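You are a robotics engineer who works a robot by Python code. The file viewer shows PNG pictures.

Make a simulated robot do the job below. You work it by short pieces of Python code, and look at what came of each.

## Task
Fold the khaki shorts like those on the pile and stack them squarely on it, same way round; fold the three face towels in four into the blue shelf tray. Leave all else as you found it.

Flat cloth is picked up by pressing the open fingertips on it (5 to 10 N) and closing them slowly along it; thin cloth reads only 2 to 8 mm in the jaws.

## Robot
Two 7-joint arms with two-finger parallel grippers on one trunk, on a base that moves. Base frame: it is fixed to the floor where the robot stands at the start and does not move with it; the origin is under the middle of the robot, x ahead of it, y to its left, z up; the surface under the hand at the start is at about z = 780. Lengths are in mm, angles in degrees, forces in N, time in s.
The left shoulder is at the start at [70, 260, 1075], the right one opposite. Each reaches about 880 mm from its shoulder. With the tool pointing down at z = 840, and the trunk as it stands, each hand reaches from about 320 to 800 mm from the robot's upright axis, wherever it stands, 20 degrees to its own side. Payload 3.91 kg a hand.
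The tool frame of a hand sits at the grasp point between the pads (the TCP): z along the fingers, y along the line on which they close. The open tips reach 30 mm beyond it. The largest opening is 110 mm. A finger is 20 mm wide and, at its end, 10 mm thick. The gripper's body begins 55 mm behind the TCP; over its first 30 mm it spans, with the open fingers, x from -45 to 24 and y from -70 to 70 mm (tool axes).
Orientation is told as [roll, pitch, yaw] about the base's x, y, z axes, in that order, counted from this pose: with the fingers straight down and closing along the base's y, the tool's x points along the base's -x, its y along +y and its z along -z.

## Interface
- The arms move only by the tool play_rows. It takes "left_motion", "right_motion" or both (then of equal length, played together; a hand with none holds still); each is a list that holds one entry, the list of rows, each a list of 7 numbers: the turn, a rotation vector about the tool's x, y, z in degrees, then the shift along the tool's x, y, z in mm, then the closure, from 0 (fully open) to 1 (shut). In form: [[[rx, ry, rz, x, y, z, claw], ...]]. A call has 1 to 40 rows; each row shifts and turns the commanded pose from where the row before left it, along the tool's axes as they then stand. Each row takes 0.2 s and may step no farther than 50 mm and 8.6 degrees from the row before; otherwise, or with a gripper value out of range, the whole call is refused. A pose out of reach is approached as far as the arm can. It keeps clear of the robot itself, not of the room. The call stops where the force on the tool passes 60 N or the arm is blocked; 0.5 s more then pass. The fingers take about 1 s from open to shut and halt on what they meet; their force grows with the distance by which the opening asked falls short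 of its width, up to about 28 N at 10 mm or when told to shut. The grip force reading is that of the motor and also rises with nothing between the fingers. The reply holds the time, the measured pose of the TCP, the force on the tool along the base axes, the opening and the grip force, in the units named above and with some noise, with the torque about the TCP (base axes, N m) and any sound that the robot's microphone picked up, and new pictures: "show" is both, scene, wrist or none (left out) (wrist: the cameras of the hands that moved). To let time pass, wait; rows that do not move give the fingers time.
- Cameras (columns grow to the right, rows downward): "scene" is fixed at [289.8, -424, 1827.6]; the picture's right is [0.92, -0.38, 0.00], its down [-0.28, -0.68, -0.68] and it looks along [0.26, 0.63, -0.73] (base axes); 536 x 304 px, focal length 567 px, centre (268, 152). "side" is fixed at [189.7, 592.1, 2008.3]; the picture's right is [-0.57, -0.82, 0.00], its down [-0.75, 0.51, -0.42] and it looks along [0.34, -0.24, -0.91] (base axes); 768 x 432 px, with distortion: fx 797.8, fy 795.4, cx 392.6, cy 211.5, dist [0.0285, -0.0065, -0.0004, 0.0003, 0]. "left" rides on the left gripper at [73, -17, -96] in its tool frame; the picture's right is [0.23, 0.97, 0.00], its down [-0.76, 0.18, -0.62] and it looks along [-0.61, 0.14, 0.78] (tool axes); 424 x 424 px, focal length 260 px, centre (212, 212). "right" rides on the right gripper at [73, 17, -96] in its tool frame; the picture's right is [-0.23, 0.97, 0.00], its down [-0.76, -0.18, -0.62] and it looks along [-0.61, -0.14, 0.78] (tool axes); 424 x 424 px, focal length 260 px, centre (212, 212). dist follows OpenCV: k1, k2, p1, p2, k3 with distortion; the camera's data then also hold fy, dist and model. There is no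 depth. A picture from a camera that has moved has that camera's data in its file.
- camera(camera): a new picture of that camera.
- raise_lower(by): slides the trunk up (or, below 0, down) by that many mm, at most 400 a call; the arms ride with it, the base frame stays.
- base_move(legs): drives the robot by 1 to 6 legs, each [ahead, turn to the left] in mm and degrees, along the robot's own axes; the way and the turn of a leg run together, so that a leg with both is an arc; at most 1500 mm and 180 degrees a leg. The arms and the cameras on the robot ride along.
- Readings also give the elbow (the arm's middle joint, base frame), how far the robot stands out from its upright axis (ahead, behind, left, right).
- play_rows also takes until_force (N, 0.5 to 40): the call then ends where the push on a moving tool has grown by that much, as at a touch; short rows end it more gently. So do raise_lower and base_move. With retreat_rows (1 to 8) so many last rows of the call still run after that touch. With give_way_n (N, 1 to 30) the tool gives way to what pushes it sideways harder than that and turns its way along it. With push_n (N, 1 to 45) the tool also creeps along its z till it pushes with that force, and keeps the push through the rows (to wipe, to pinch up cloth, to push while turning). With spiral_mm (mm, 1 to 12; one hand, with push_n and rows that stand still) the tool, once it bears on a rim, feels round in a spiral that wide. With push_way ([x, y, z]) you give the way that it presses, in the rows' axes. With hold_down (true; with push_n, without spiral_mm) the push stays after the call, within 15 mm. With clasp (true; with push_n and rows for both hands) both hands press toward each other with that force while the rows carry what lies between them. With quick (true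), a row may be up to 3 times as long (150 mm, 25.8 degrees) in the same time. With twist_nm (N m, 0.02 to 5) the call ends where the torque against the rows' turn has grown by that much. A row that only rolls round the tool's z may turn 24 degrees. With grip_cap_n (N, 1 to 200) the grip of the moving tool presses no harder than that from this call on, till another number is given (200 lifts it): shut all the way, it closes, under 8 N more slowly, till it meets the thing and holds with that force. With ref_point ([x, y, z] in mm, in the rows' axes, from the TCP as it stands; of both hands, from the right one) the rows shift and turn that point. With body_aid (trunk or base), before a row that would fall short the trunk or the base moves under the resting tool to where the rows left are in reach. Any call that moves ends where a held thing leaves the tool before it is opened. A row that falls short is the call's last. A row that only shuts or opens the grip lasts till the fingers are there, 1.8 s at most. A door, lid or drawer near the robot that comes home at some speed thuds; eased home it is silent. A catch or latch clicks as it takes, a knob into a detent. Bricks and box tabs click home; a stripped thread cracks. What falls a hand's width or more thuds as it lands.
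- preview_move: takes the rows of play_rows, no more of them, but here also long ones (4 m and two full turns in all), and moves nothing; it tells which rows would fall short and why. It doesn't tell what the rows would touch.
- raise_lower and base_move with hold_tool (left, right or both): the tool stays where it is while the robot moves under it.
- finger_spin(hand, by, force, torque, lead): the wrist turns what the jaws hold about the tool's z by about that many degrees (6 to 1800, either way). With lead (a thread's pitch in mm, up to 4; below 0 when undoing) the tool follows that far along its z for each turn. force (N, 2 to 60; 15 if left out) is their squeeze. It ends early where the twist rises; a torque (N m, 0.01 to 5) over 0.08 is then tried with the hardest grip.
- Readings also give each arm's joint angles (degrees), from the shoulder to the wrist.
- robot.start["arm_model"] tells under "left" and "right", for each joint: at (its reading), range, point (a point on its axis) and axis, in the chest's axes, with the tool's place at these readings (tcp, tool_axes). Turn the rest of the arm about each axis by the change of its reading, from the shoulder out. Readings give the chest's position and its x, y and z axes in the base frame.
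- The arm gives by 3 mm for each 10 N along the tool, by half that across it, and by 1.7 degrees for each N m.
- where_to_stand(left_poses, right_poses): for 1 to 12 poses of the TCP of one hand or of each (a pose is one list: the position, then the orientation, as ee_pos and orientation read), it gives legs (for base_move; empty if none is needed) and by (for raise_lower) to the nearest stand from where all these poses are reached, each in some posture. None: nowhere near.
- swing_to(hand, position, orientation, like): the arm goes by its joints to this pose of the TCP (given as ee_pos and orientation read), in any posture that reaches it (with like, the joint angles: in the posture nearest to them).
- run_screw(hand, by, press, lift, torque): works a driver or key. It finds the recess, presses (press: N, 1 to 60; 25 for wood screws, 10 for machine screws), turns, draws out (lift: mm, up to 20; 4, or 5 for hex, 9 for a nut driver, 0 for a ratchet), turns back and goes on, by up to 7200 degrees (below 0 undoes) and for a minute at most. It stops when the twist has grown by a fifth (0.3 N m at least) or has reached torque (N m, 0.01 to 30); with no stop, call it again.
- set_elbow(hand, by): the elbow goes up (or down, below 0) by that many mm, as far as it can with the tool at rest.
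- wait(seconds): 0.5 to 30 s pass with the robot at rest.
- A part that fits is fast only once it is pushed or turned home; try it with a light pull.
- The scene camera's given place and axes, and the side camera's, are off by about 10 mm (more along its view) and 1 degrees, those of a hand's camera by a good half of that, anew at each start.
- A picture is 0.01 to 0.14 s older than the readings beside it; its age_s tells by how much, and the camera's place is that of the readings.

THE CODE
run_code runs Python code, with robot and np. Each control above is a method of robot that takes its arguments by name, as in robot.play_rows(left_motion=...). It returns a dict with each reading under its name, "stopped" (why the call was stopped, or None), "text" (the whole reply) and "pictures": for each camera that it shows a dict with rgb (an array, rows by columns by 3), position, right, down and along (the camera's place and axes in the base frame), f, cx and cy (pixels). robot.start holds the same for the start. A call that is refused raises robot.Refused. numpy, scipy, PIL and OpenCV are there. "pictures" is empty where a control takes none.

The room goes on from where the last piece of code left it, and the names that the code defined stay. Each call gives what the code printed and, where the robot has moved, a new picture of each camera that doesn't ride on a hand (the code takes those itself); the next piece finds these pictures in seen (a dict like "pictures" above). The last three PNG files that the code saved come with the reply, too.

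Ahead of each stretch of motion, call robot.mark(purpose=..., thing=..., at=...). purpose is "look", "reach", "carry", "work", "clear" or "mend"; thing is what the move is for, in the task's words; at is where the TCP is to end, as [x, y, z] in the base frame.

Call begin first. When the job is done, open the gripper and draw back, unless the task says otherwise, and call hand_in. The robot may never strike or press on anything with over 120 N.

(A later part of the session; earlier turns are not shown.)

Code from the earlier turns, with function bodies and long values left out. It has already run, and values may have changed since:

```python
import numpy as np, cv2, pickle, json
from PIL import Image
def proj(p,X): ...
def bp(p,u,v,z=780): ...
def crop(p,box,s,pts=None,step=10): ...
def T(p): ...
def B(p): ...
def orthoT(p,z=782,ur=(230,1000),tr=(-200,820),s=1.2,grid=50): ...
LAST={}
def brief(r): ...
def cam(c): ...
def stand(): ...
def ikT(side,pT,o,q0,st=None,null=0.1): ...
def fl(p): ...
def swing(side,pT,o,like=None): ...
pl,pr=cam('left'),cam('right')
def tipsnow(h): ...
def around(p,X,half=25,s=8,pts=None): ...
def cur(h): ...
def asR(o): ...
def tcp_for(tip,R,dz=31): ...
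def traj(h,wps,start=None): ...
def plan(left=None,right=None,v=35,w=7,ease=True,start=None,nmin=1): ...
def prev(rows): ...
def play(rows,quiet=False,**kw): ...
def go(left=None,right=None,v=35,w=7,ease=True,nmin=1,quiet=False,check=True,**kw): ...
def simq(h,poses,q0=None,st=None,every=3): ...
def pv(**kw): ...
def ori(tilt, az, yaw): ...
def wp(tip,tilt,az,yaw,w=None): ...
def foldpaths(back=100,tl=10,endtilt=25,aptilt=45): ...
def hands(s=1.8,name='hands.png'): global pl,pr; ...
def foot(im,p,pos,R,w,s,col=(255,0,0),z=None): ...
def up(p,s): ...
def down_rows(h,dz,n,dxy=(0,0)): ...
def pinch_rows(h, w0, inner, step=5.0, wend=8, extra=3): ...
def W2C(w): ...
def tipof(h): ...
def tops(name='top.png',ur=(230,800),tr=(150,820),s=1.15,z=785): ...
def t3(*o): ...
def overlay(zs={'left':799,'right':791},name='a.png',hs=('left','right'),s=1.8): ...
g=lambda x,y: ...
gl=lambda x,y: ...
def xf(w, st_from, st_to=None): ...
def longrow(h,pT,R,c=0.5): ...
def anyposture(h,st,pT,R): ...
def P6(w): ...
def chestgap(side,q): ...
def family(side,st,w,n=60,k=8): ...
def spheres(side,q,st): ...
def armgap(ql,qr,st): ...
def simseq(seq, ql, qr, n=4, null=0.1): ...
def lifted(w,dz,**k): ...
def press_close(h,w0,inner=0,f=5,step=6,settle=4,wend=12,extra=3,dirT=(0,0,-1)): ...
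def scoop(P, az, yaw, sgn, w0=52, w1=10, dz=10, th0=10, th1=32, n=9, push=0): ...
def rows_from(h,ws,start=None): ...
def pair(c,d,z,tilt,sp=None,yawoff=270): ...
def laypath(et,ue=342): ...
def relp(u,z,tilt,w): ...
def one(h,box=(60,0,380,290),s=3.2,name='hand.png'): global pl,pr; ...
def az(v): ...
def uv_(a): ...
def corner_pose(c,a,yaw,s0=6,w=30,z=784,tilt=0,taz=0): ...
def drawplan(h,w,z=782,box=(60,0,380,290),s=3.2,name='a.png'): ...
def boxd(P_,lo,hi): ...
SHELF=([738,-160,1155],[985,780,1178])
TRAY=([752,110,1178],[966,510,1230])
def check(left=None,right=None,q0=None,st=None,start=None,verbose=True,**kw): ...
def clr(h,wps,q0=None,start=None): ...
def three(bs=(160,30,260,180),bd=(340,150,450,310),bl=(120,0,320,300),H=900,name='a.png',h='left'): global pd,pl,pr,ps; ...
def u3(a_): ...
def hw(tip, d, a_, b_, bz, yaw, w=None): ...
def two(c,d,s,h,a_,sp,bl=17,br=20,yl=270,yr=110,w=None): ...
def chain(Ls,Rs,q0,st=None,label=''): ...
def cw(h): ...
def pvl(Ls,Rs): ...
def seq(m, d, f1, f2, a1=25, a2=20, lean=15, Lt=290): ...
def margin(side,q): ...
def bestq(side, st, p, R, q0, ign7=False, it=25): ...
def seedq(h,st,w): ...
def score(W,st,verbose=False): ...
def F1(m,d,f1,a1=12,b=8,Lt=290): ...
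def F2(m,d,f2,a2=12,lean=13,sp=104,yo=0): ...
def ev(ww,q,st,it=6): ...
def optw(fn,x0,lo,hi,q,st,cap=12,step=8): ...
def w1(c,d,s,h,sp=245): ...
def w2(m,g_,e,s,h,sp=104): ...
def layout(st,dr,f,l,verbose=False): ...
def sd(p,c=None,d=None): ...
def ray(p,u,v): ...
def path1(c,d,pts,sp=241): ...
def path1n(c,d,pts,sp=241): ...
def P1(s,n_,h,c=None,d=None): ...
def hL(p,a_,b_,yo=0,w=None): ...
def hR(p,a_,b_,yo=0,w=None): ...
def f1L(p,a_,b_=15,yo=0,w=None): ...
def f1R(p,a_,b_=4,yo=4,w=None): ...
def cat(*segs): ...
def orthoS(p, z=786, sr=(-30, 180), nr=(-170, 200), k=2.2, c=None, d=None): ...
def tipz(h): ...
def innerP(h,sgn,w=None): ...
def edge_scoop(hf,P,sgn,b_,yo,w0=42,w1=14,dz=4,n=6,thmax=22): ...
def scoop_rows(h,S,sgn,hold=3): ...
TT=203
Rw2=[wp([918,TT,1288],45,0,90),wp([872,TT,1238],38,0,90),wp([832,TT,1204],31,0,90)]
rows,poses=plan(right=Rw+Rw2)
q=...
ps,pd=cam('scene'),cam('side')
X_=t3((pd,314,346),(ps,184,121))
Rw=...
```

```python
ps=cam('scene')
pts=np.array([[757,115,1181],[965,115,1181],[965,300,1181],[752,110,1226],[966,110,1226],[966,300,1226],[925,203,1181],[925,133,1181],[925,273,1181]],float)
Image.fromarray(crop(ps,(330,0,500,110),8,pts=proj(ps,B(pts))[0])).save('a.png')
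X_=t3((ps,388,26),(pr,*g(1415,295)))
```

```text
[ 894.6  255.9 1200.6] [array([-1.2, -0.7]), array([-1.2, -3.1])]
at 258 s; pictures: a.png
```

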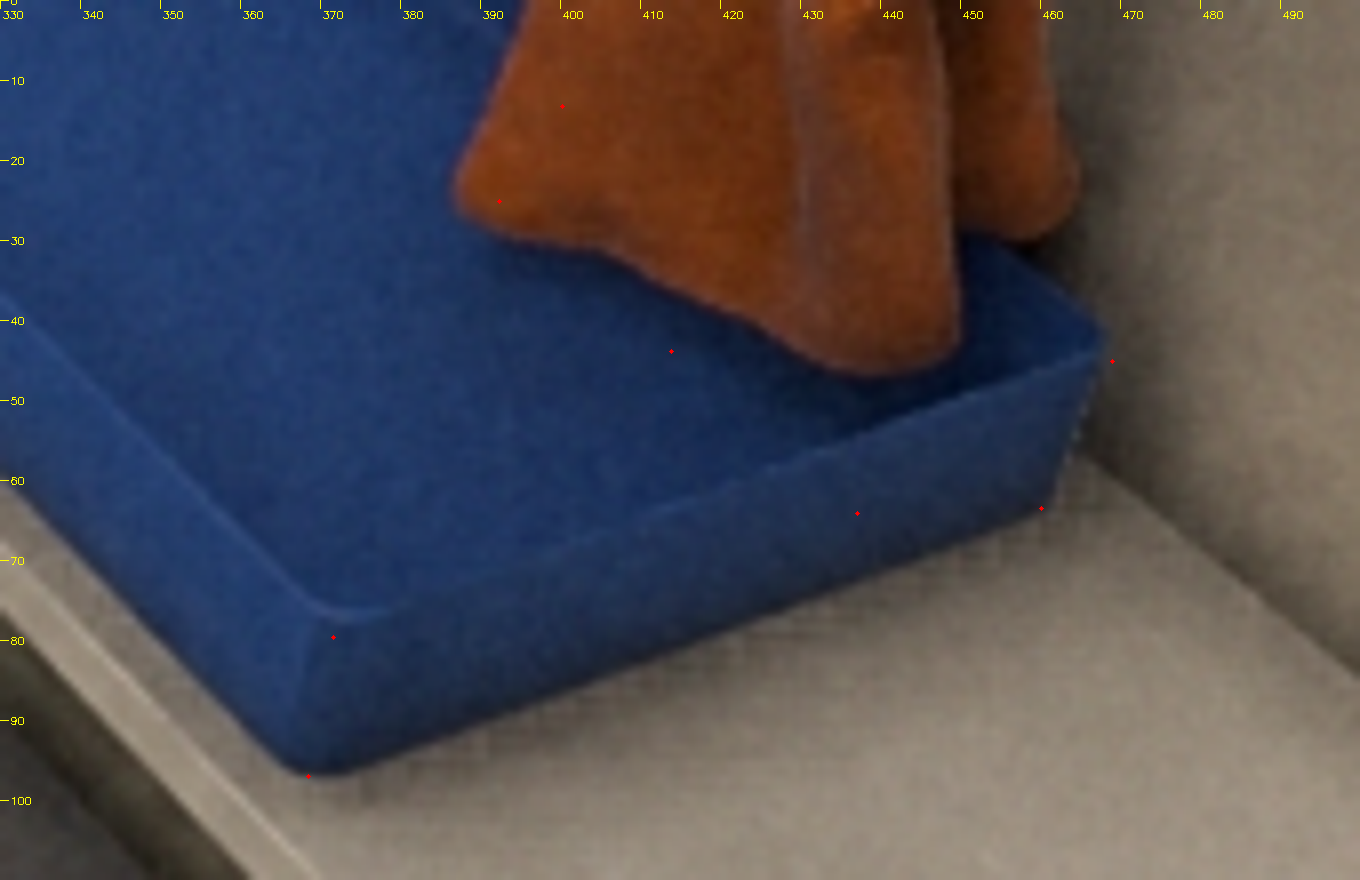

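```python
Rw2=[wp([941,TT+2,1324],52,0,90),wp([934,TT+2,1304],52,0,90),wp([893,TT+2,1276],46,0,90),wp([848,TT+1,1238],34,0,90),wp([814,TT,1204],21,0,90)]
def trayclr(wps,h='right',step=1):
    rows,poses=plan(**{h:wps});q=np.array(LAST[h+'_joint angles'],float);o=[]
    for p,R in zip(*poses[h]):
        q,e,P_=ikT(h,p,R,q,null=0.05);a_,ra=spheres(h,q,stand());o.append((e,(boxd(a_[:-6],*TRAY)-ra[:-6]).min(),(985-a_[:,0]-ra).min(),(boxd(a_[:-6],*SHELF)-ra[:-6]).min()))
    o=np.array(o);print('err',o[:,0].max().round(1),'tray/wall/shelf',o[:,1:].min(0).round(),q.round())
trayclr(Rw2);print(pv(right=Rw2))
go(right=Rw2,v=17,w=5)
ps=cam('scene');pr=cam('right')
A_=crop(ps,(300,0,500,110),5);B_=crop(pr,(0,0,424,300),550/300,step=40)
hh=min(A_.shape[0],B_.shape[0]);Image.fromarray(np.hstack([A_[:hh],B_[:hh]])).save('a.png')
```

```text
err 0.0 tray/wall/shelf [36. 26. 83.] [ 111.   18. -113.   76.  -71.    4.   69.]
every row is in reach
t=260.9 stop=None
 left: T[ 496.4  592.2 1242.2] o[-10.4 -44.1 -65.6] F[-0.5  0.8  0.3] w=41.7 g=0.1 q=[ 117.   61. -117.  121.  -38.   30.   82.] el=[ 248.  900. 1464.]
 right: T[ 803.   203.1 1234.2] o[-20.9   0.1  90.3] F[ 0.7 -0.1  0.3] w=8.8 g=27.4 q=[ 114.   17. -119.   78.  -66.    8.   71.] el=[ 566.   18. 1524.]
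 base T[ 95.7 282.2] h=10.6 chest z=1384.3
 EXTRA: right joints allow a turn about the tool's z of: [110.0, -250.0]
at 261 s; pictures: scene, side, a.png
```

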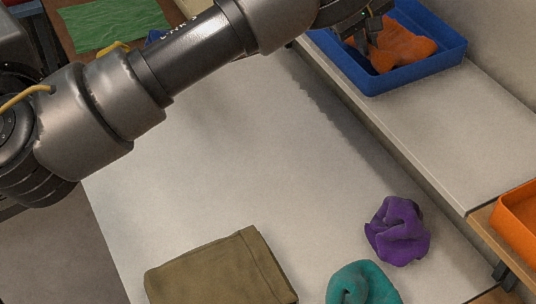

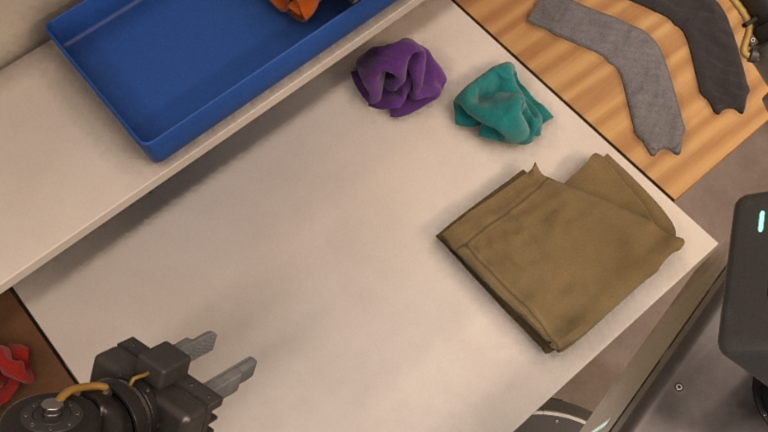

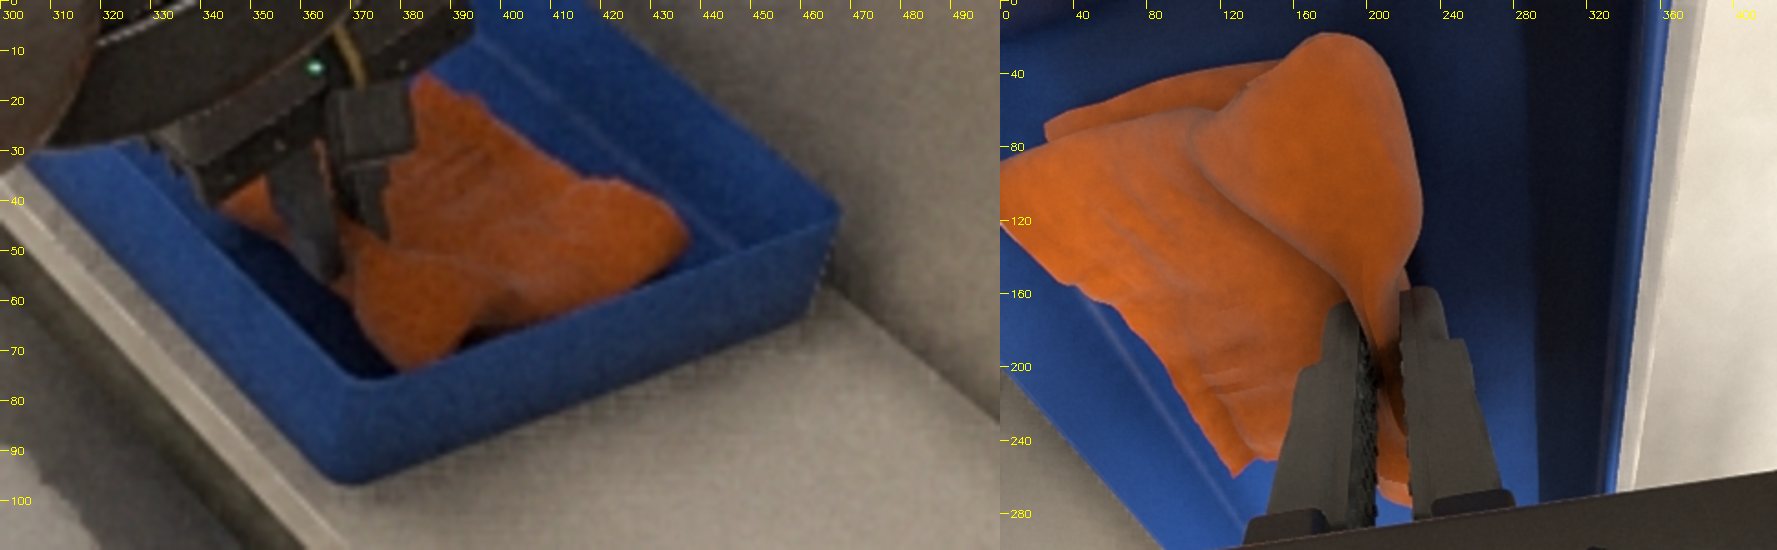

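```python
pd=cam('side')
print('rim',T(bp(pr,345,140,1228)),T(bp(pr,352,140,1228)),'shadow',T(bp(pr,291,140,1181)),'far corner',T(bp(pr,127,259,1190)),T(bp(pr,25,68,1185)),T(bp(pr,180,18,1190)))
print(tipof('right'))
Image.fromarray(crop(pd,(240,0,380,60),9)).save('a.png')
```

```text
rim [ 750.9  173.9 1228. ] [ 748.8  174.  1228. ] shadow [ 773.9  195.5 1181. ] far corner [ 940.6  316.2 1190. ] [ 933.2  137.2 1185. ] [ 817.8  132.5 1190. ]
[ 814.1  203.1 1205.2]
at 261 s; pictures: a.png
```

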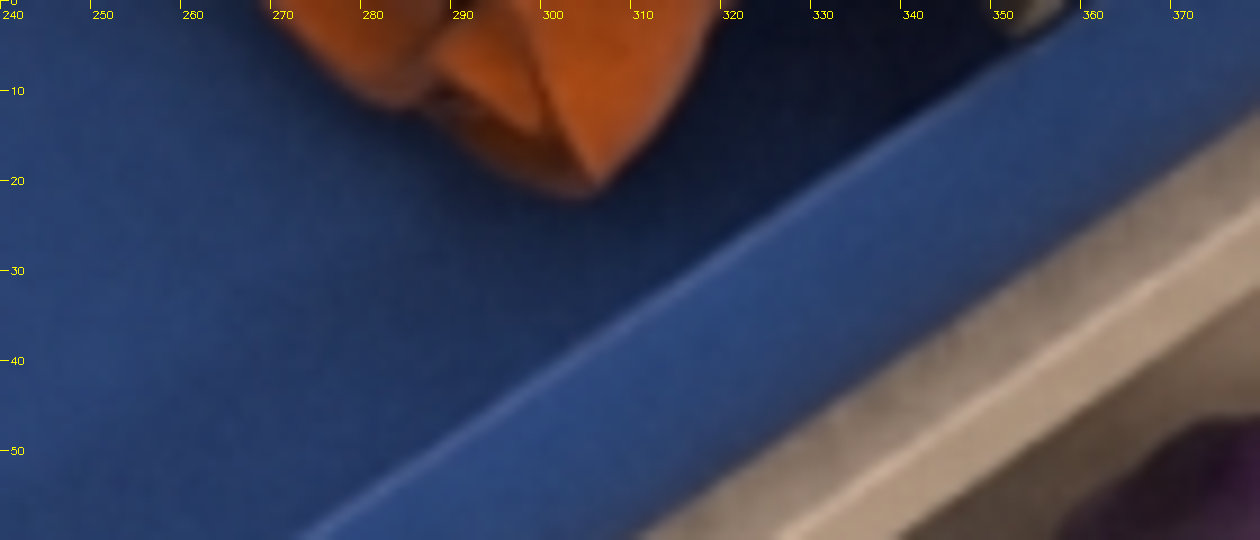

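```python
Ra=[wp([810,TT,1200],19,0,90,13),wp([801,TT,1201],13,0,90,27),wp([792,TT,1206],6,0,90,28)]
Rb=[wp([788,TT,1245],8,0,90,30),wp([775,TT-5,1320],18,0,92,32)]
trayclr(Ra+Rb)
r1=cat((None,Ra,dict(v=7,ease=False,nmin=6)),(None,Rb,dict(v=28)));prev(r1)
robot.mark(purpose='clear',thing='orange face towel in the tray',at=fl(B(Rb[-1][0])))
play(r1)
def trayview():
    global ps,pr,pd
    ps=cam('scene');pr=cam('right');pd=cam('side')
    A_=crop(ps,(280,0,490,110),4.5);B_=crop(pr,(0,0,424,300),495/300,step=40)
    hh=min(A_.shape[0],B_.shape[0]);Image.fromarray(np.hstack([A_[:hh],B_[:hh]])).save('a.png')
trayview()
```

```text
err 0.0 tray/wall/shelf [ 35. 132.  82.] [ 128.   16. -119.   79.  -74.   22.   68.]
13 rows; every row is in reach
t=264.0 stop=None
 left: T[ 496.3  592.4 1242.1] o[-10.4 -44.1 -65.6] F[-0.3  0.5  0.1] w=41.7 g=0.1 q=[ 117.   61. -117.  121.  -38.   30.   82.] el=[ 248.  900. 1465.]
 right: T[ 766.3  197.5 1349.5] o[-17.6   0.5  91.8] F[0.1 0.2 0.1] w=32.8 g=0.0 q=[ 129.   16. -122.   80.  -71.   24.   70.] el=[ 522.   18. 1606.]
 base T[ 95.7 282.2] h=10.6 chest z=1385.2
 EXTRA: right joints allow a turn about the tool's z of: [100.0, -250.0]
at 264 s; pictures: scene, side, a.png
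```

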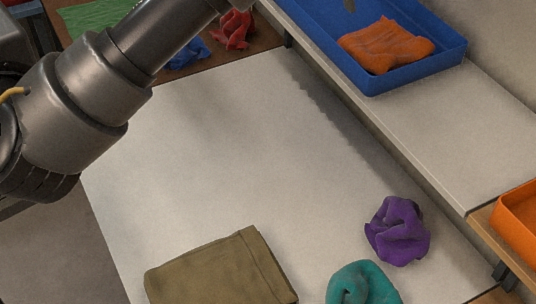

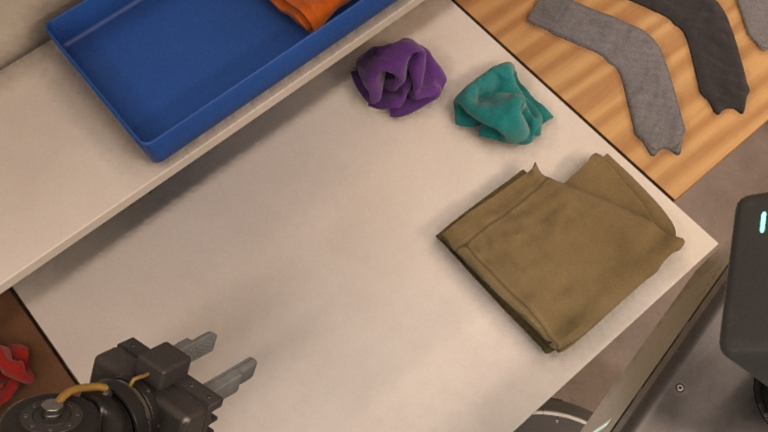

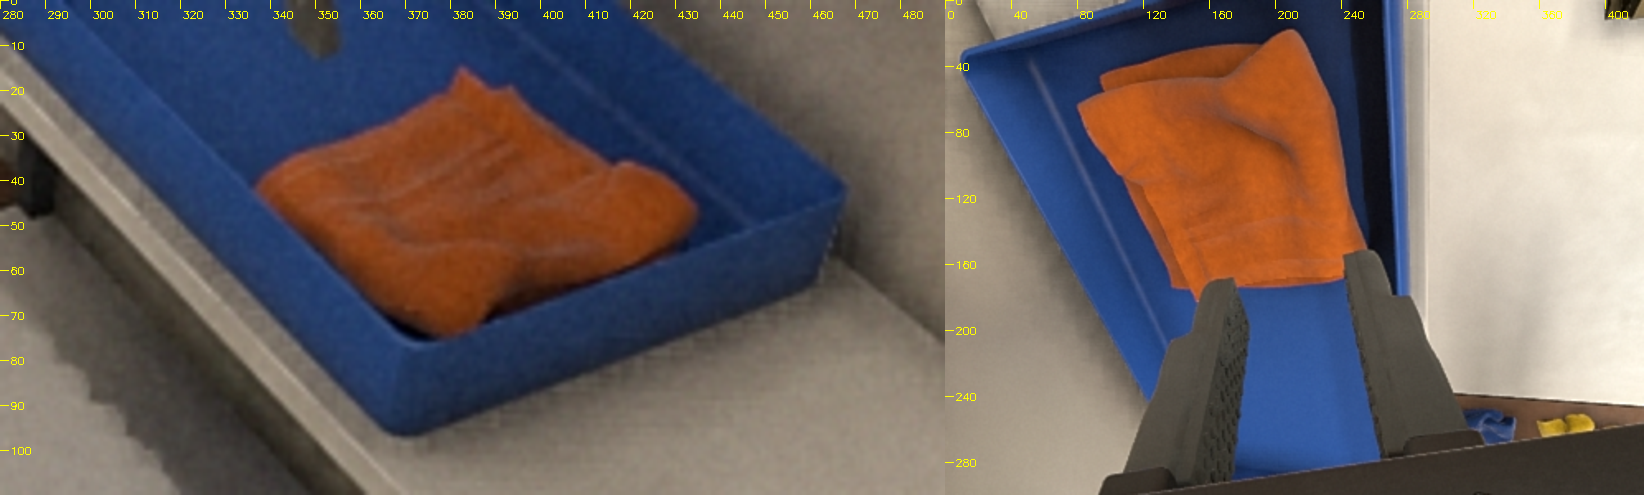

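```python
Image.fromarray(np.hstack([orthoT(p,1195,(740,980),(100,400),2.0) for p in(ps,pr,pd)])).save('a.png')
pl=cam('left')
A_=crop(ps,(315,185,440,304),6);B_=crop(pd,(340,25,565,155),714/130*0.75)
B_=np.vstack([B_,np.zeros((A_.shape[0]-B_.shape[0],B_.shape[1],3),np.uint8)]);Image.fromarray(np.hstack([A_,B_])).save('b.png')
Image.fromarray(crop(pl,(180,70,320,150),10)).save('c.png')
```

```text
at 264 s; pictures: a.png, b.png, c.png
```

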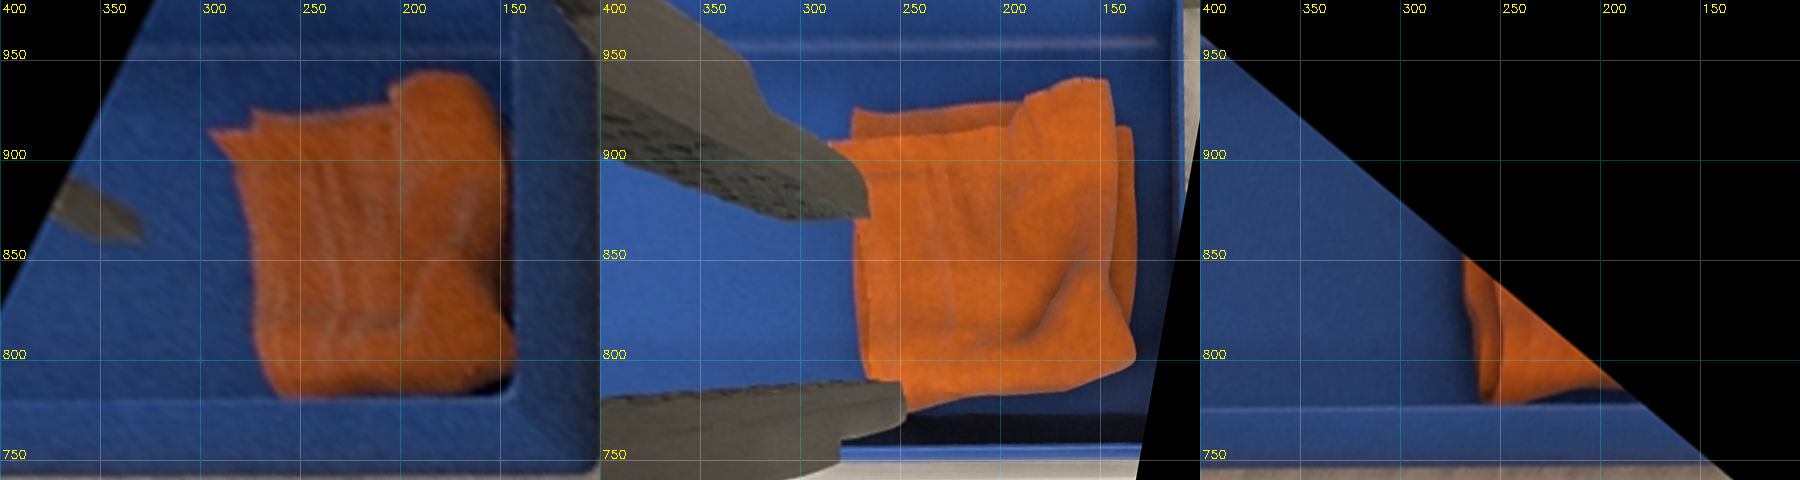

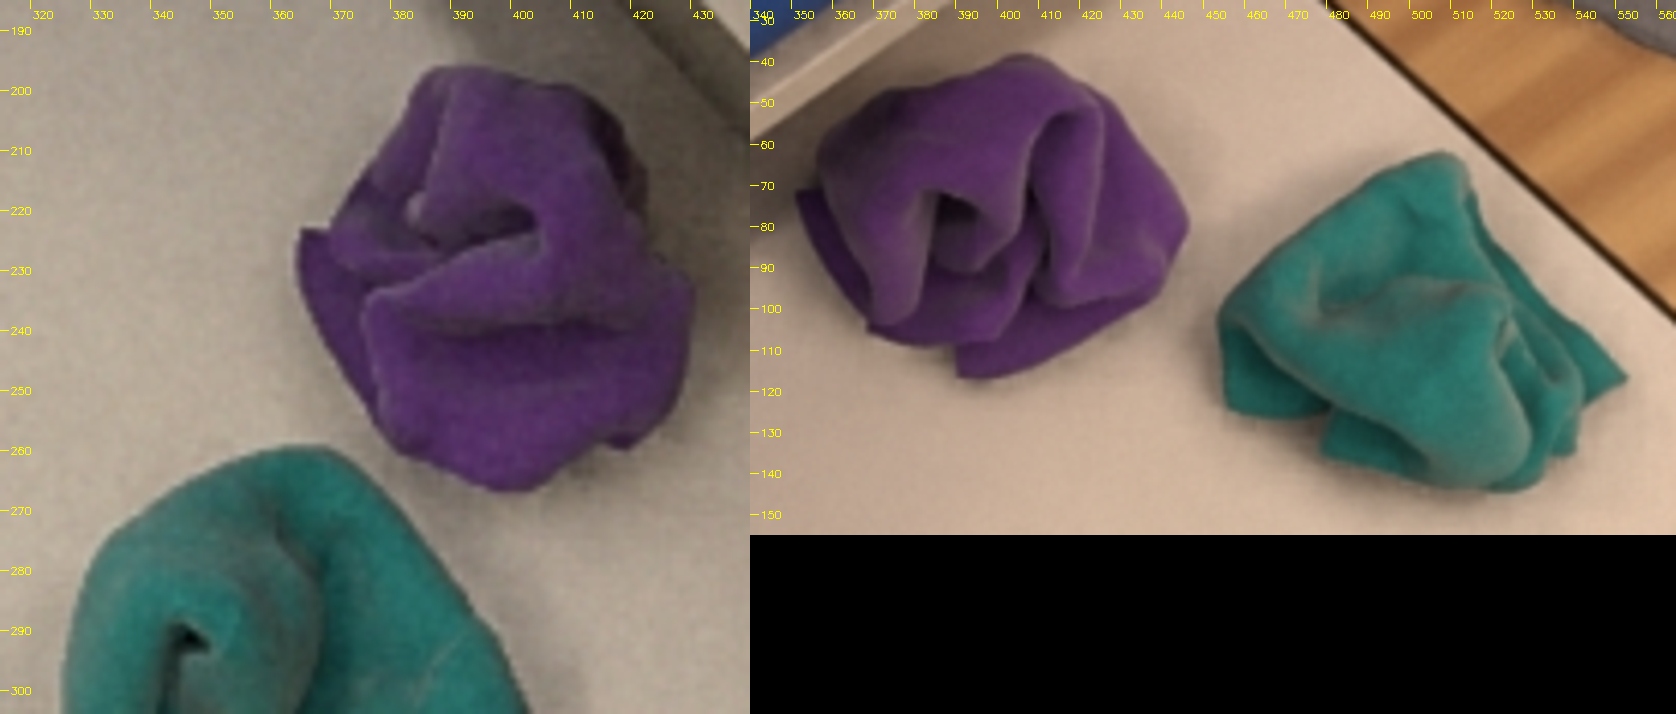

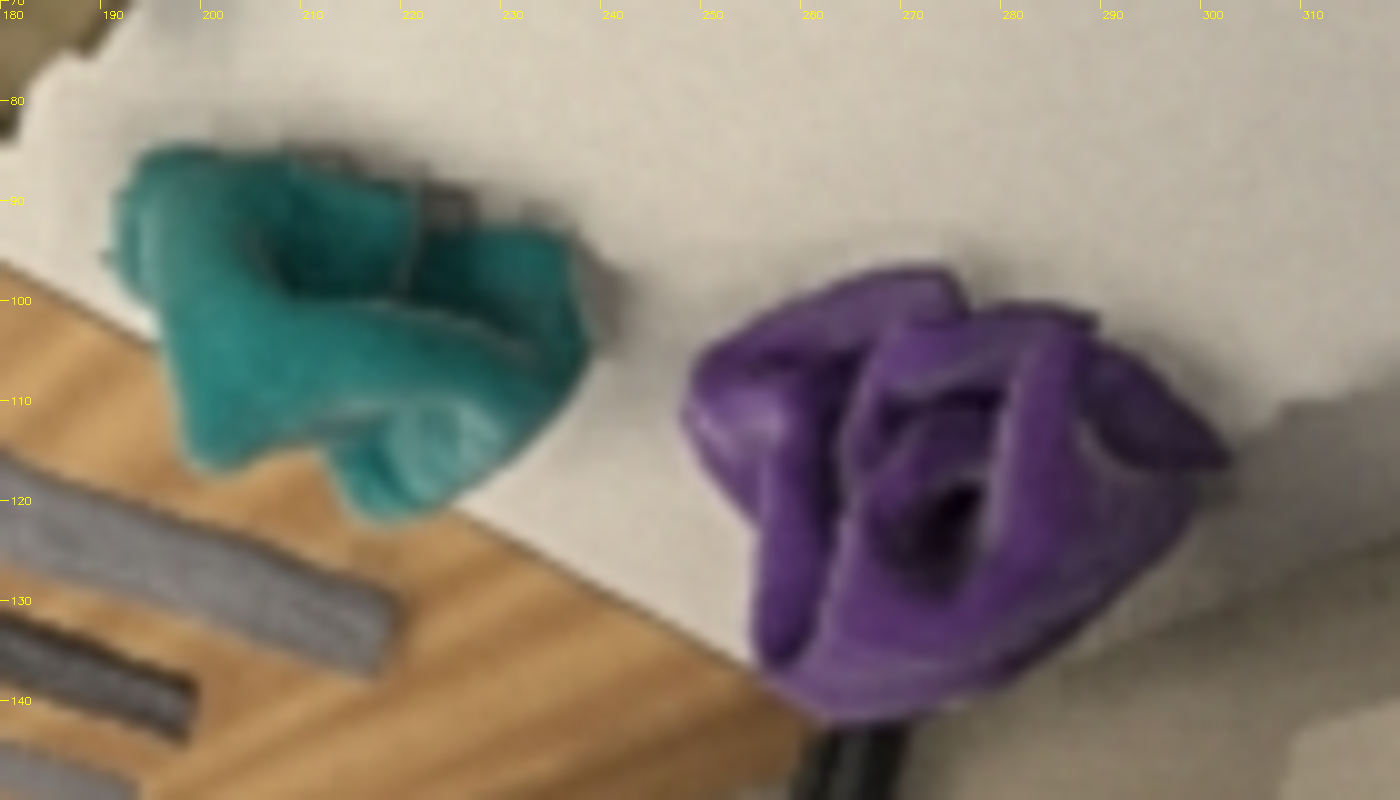

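```python
print(T(bp(pd,552,117,784)),T(bp(pd,455,124,784)),T(bp(pd,479,136,784)),T(bp(pd,539,135,784)))
Rw=[wp([680,90,1310],12,10,105,32),wp([625,-40,1250],4,20,125,32),wp([618,-95,1175],0,0,135,32)]
qq=check(right=Rw);print(pv(right=Rw))
robot.mark(purpose='reach',thing='teal face towel corner',at=fl(B([630,-110,815])))
go(right=Rw,v=38,quiet=True)
brief(robot.raise_lower(by=-260))
one('right',box=(0,0,424,300),s=3)
```

```text
[ 624.6 -115.6  784. ] [725.5  26.3 784. ] [679.8  10.2 784. ] [613.  -72.1 784. ]
n 15 err 0.0 armgap 406.0 @ 0 shelf L/R [210.  90.] table [432. 392.] 
 qL [ 117.   61. -117.  121.  -38.   30.   82.] qR [ 132.   61. -133.  111.  -79.   16.   10.]
every row is in reach
t=270.7 stop=None
 left: T[496.6 592.1 983.3] o[-10.4 -44.1 -65.7] F[-0.7  1.   0.3] w=41.7 g=0.2 q=[ 116.   61. -117.  121.  -38.   30.   82.] el=[ 248.  900. 1205.]
 right: T[618.3 -95.  947. ] o[  0.    0.3 134.8] F[ 0.2 -0.4  0.2] w=32.8 g=0.0 q=[ 135.   59. -138.  112.  -75.   17.   11.] el=[ 433. -240. 1259.]
 base T[ 95.7 282.2] h=10.6 chest z=1125.6
at 271 s; pictures: scene, side, hand.png
```

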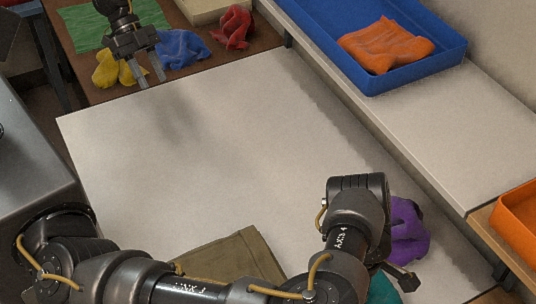

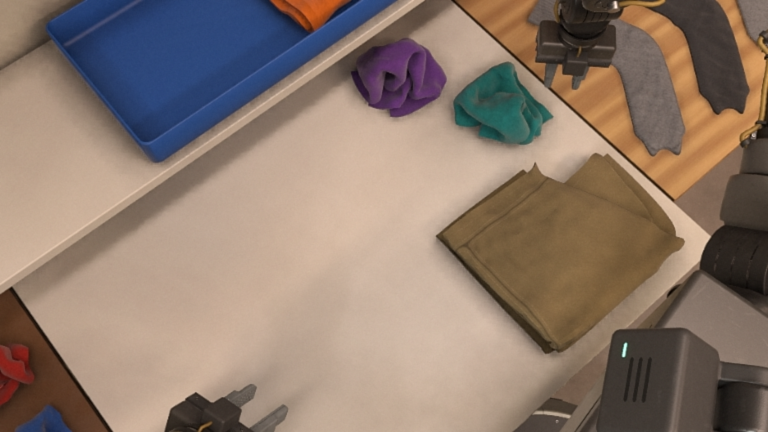

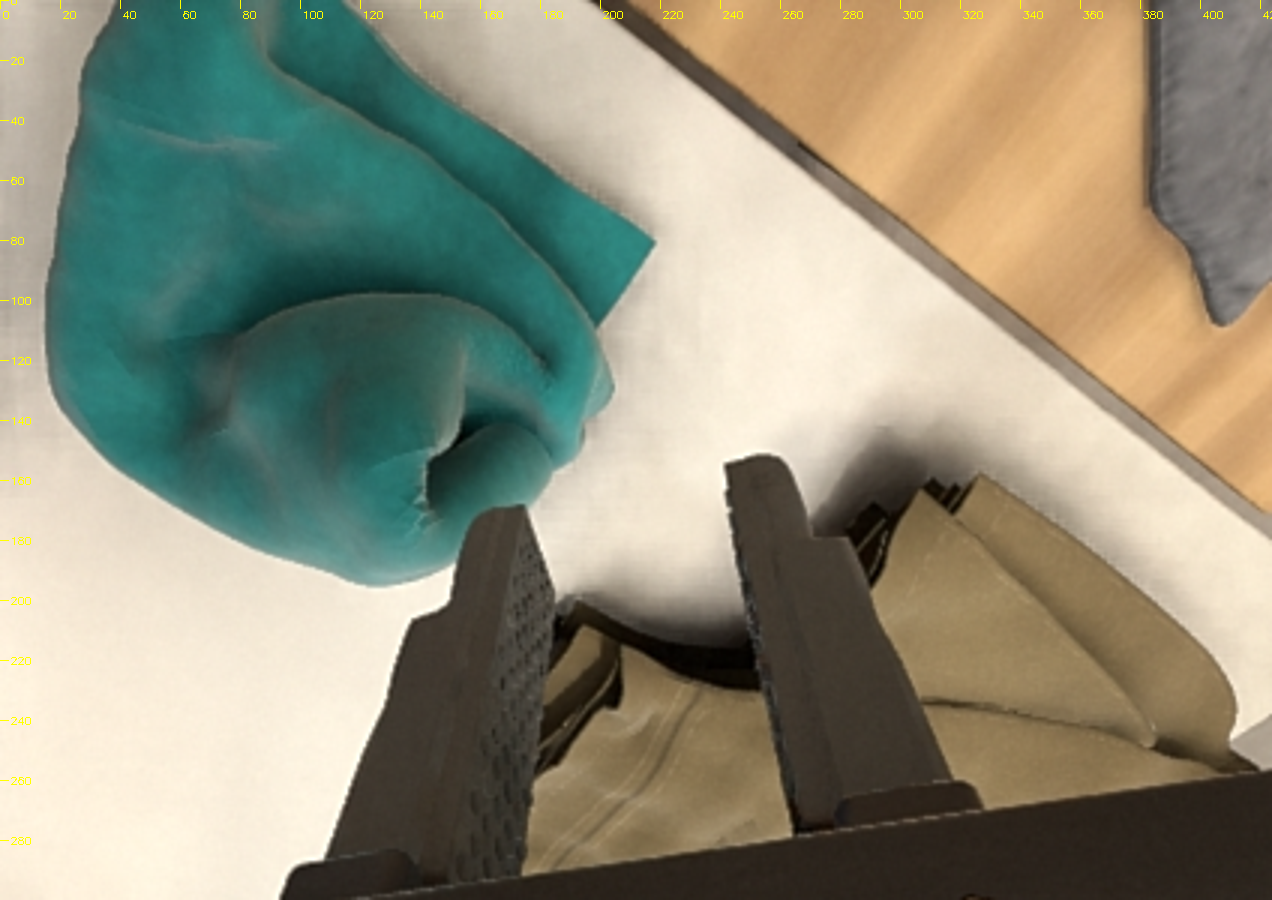

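```python
pd=cam('side')
cT=t3((pr,218.3,80.5),(pd,553,117))
e1=T(bp(pr,170,45,784));e2=T(bp(pr,199.5,108,784));c0=T(bp(pr,218.3,80.5,784));print(c0,az(e1-c0),az(e2-c0),np.linalg.norm(e2-c0))
Image.fromarray(np.hstack([orthoT(p,784,(570,760),(-170,-10),4.2) for p in(pr,pd)])).save('b.png')
a=20
G=corner_pose(c0+[0,2,0],a=a,yaw=a+90,s0=7,w=28,tilt=6,taz=a+90)
drawplan('right',G,z=783,box=(100,0,300,170),s=5)
```

```text
[ 622.9 -117.6  783.8] [array([-0.9, -0. ]), array([0.4, 0.1])]
[ 622.3 -118.   784. ] -0.9617395679534997 86.2183485998442 29.676924062176642
at 271 s; pictures: b.png, a.png
```

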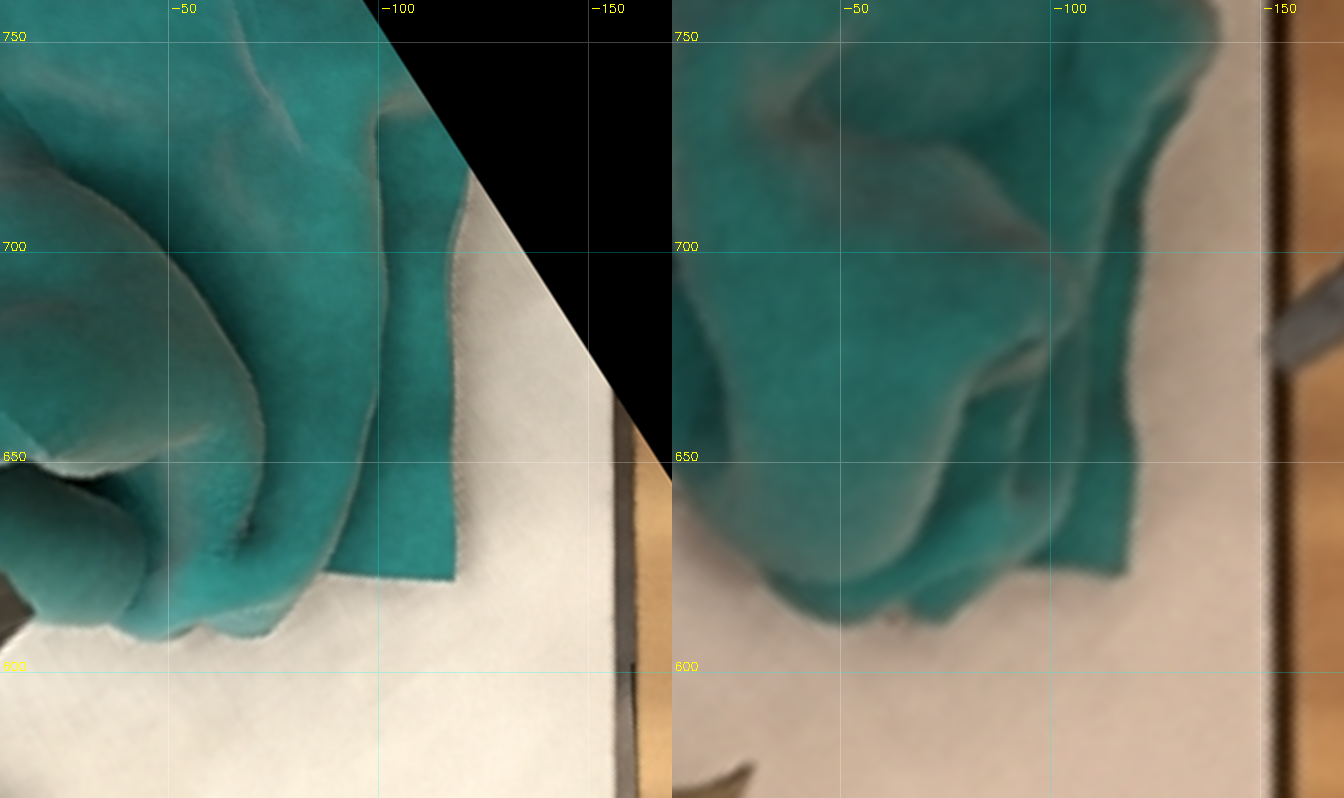

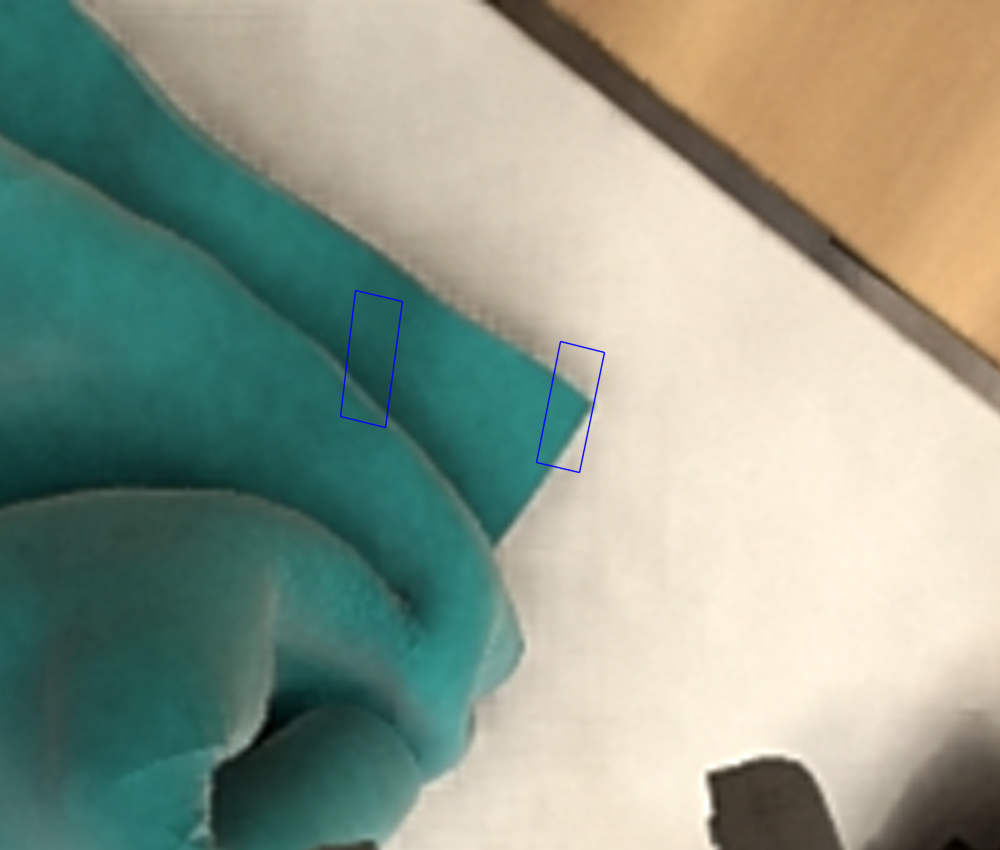

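```python
a=4
G=corner_pose(np.array([622.3,-112.5,783]),a=a,yaw=a+90,s0=7,w=29,tilt=2,taz=a+90)
drawplan('right',G,z=783,box=(100,0,300,170),s=4,name='b.png')
G1=corner_pose(np.array([622.3,-118,783]),a=a,yaw=a+95,s0=7,w=29,z=825,tilt=3,taz=a+90)
Gp=lifted(G,5)
qq=check(right=[G1,Gp])
robot.mark(purpose='reach',thing='teal face towel corner',at=fl(B(G[0])))
go(right=[G1,Gp],v=26)
one('right',box=(80,60,340,320),s=3.2)
```

```text
n 10 err 0.0 armgap 594.0 @ 9 shelf L/R [202.  37.] table [173.   6.] 
 qL [ 116.   61. -117.  121.  -38.   30.   82.] qR [ 106.   63. -123.   99.  -69.    6.   42.]
t=273.0 stop=None
 left: T[496.7 592.1 982.6] o[-10.4 -44.1 -65.7] F[-0.7  0.8  0.3] w=41.7 g=0.1 q=[ 116.   61. -117.  121.  -38.   30.   82.] el=[ 249.  900. 1205.]
 right: T[ 643.5 -112.1  818.4] o[ 0.1 -2.1 94.3] F[-0.2 -0.2  0.2] w=29.8 g=0.0 q=[ 108.   63. -126.  100.  -67.    6.   42.] el=[ 461. -245. 1167.]
 base T[ 95.7 282.2] h=10.6 chest z=1125.2
 EXTRA: right joints allow a turn about the tool's z of: [130.0, -210.0]
at 273 s; pictures: scene, side, b.png, hand.png
```

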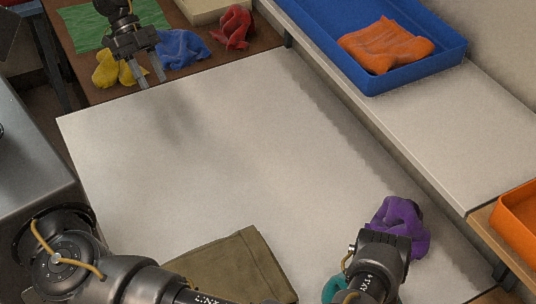

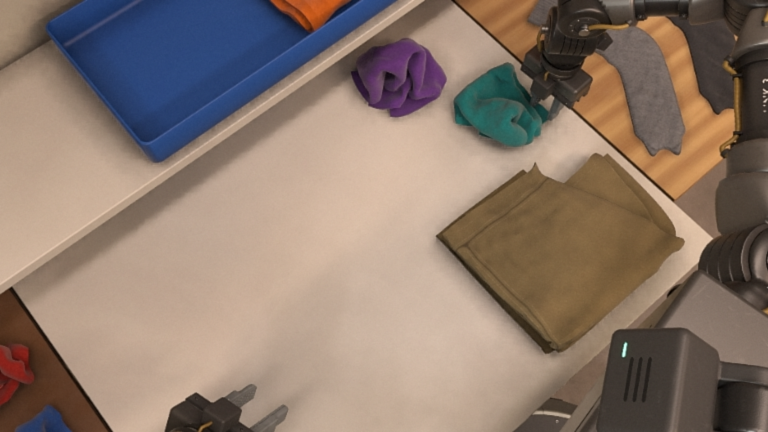

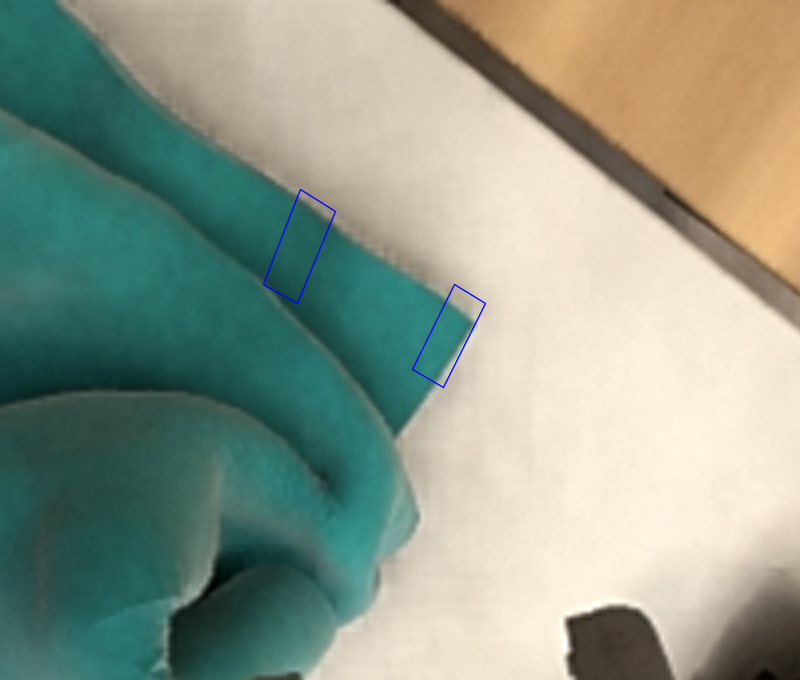

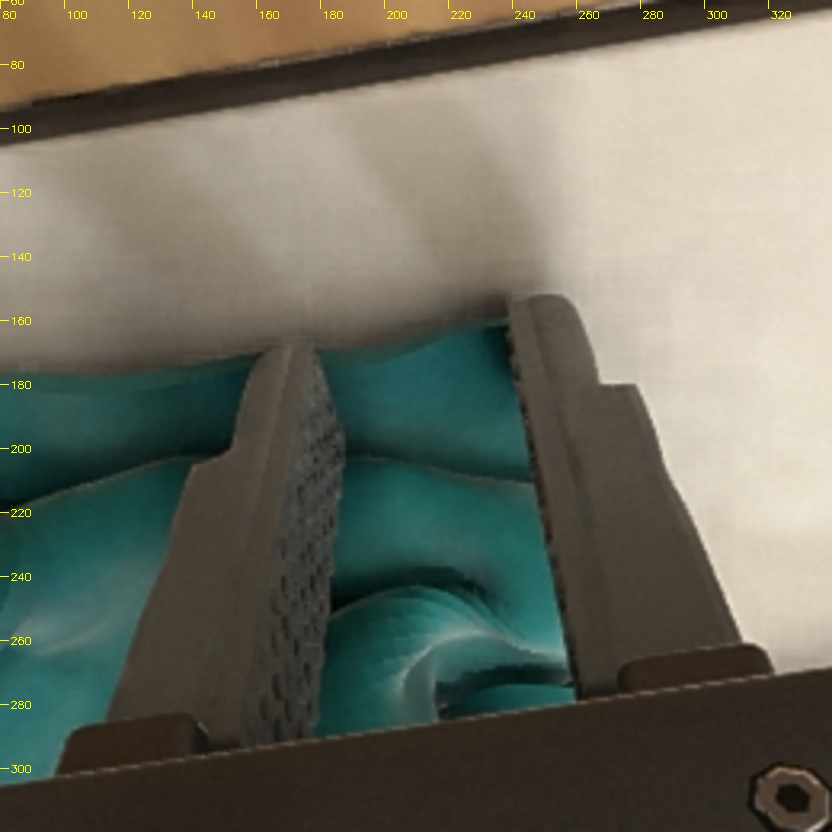

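```python
r=press_close('right',29,inner=-1,f=5.5,step=5,settle=4,wend=12,extra=3)
one('right',box=(80,60,340,320),s=3.2)
```

```text
t=276.1 stop=None
 left: T[496.  592.4 982.7] o[-10.3 -44.1 -65.7] F[-0.7  0.8  0.3] w=41.7 g=0.0 q=[ 116.   61. -117.  121.  -38.   30.   82.] el=[ 249.  900. 1205.]
 right: T[ 652.8 -111.   813.4] o[-0.2 -2.1 94. ] F[-1.  -0.9  6.5] w=0.0 g=21.8 q=[ 106.   62. -126.   98.  -66.    6.   41.] el=[ 468. -239. 1164.]
 base T[ 95.7 282.2] h=10.6 chest z=1125.3
 EXTRA: right joints allow a turn about the tool's z of: [130.0, -210.0]
at 276 s; pictures: scene, side, hand.png
```

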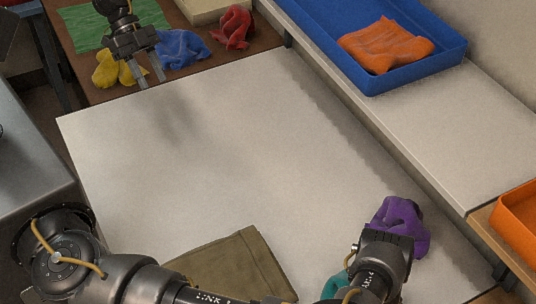

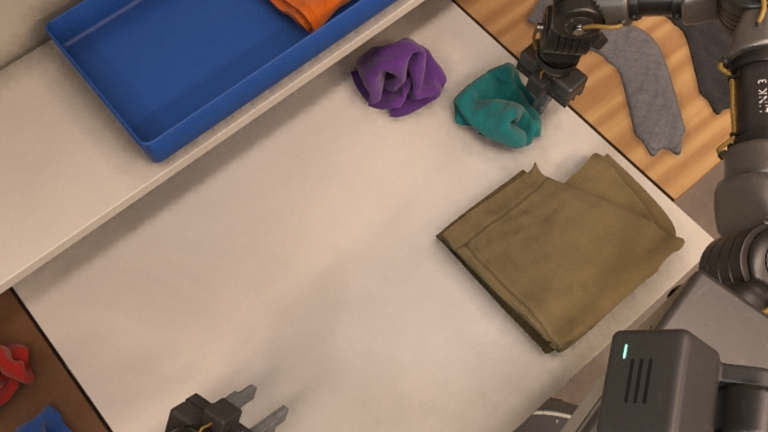

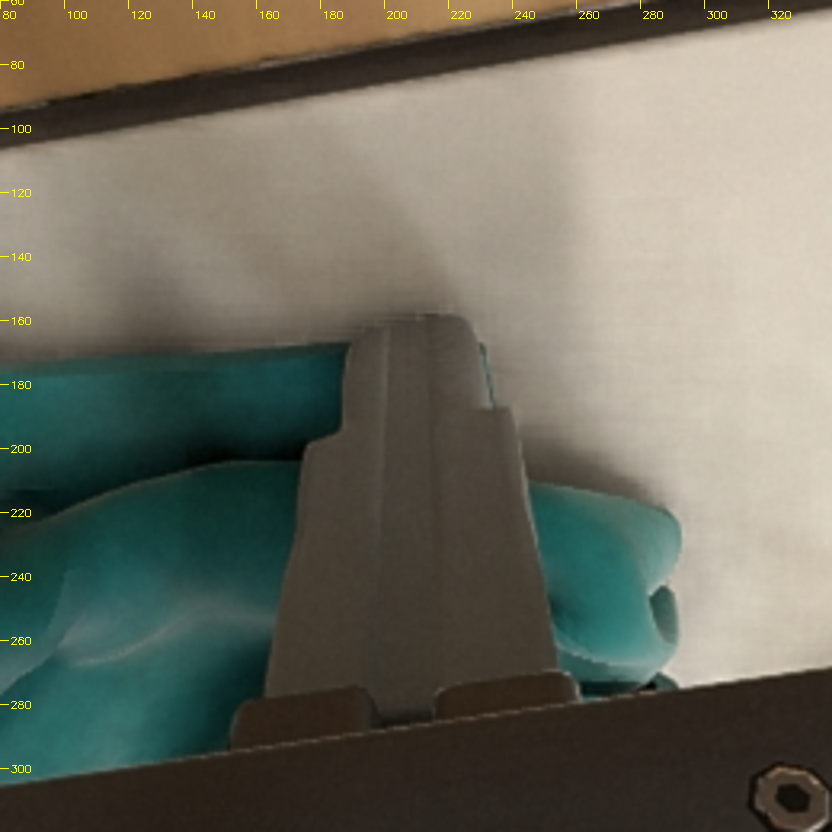

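```python
robot.mark(purpose='mend',thing='teal face towel corner (pinch slipped)',at=fl(B([655,-112,835])))
go(right=[wp([654,-111,797],2,94,94,6),wp([656,-113,812],4,30,94,42)],v=15)
one('right',box=(60,40,360,300),s=3.4)
```

```text
t=277.5 stop=None
 left: T[496.8 592.4 982.4] o[-10.4 -44.1 -65.6] F[-0.7  0.6 -0.1] w=41.7 g=0.1 q=[ 116.   61. -117.  121.  -38.   30.   82.] el=[ 249.  900. 1205.]
 right: T[ 653.9 -114.2  841. ] o[-3.3 -1.7 94.2] F[-0.2 -0.1 -0.3] w=42.4 g=0.1 q=[ 110.   64. -124.  101.  -69.    4.   42.] el=[ 453. -251. 1173.]
 base T[ 95.7 282.2] h=10.6 chest z=1125.2
 EXTRA: right joints allow a turn about the tool's z of: [130.0, -210.0]
at 278 s; pictures: scene, side, hand.png
```

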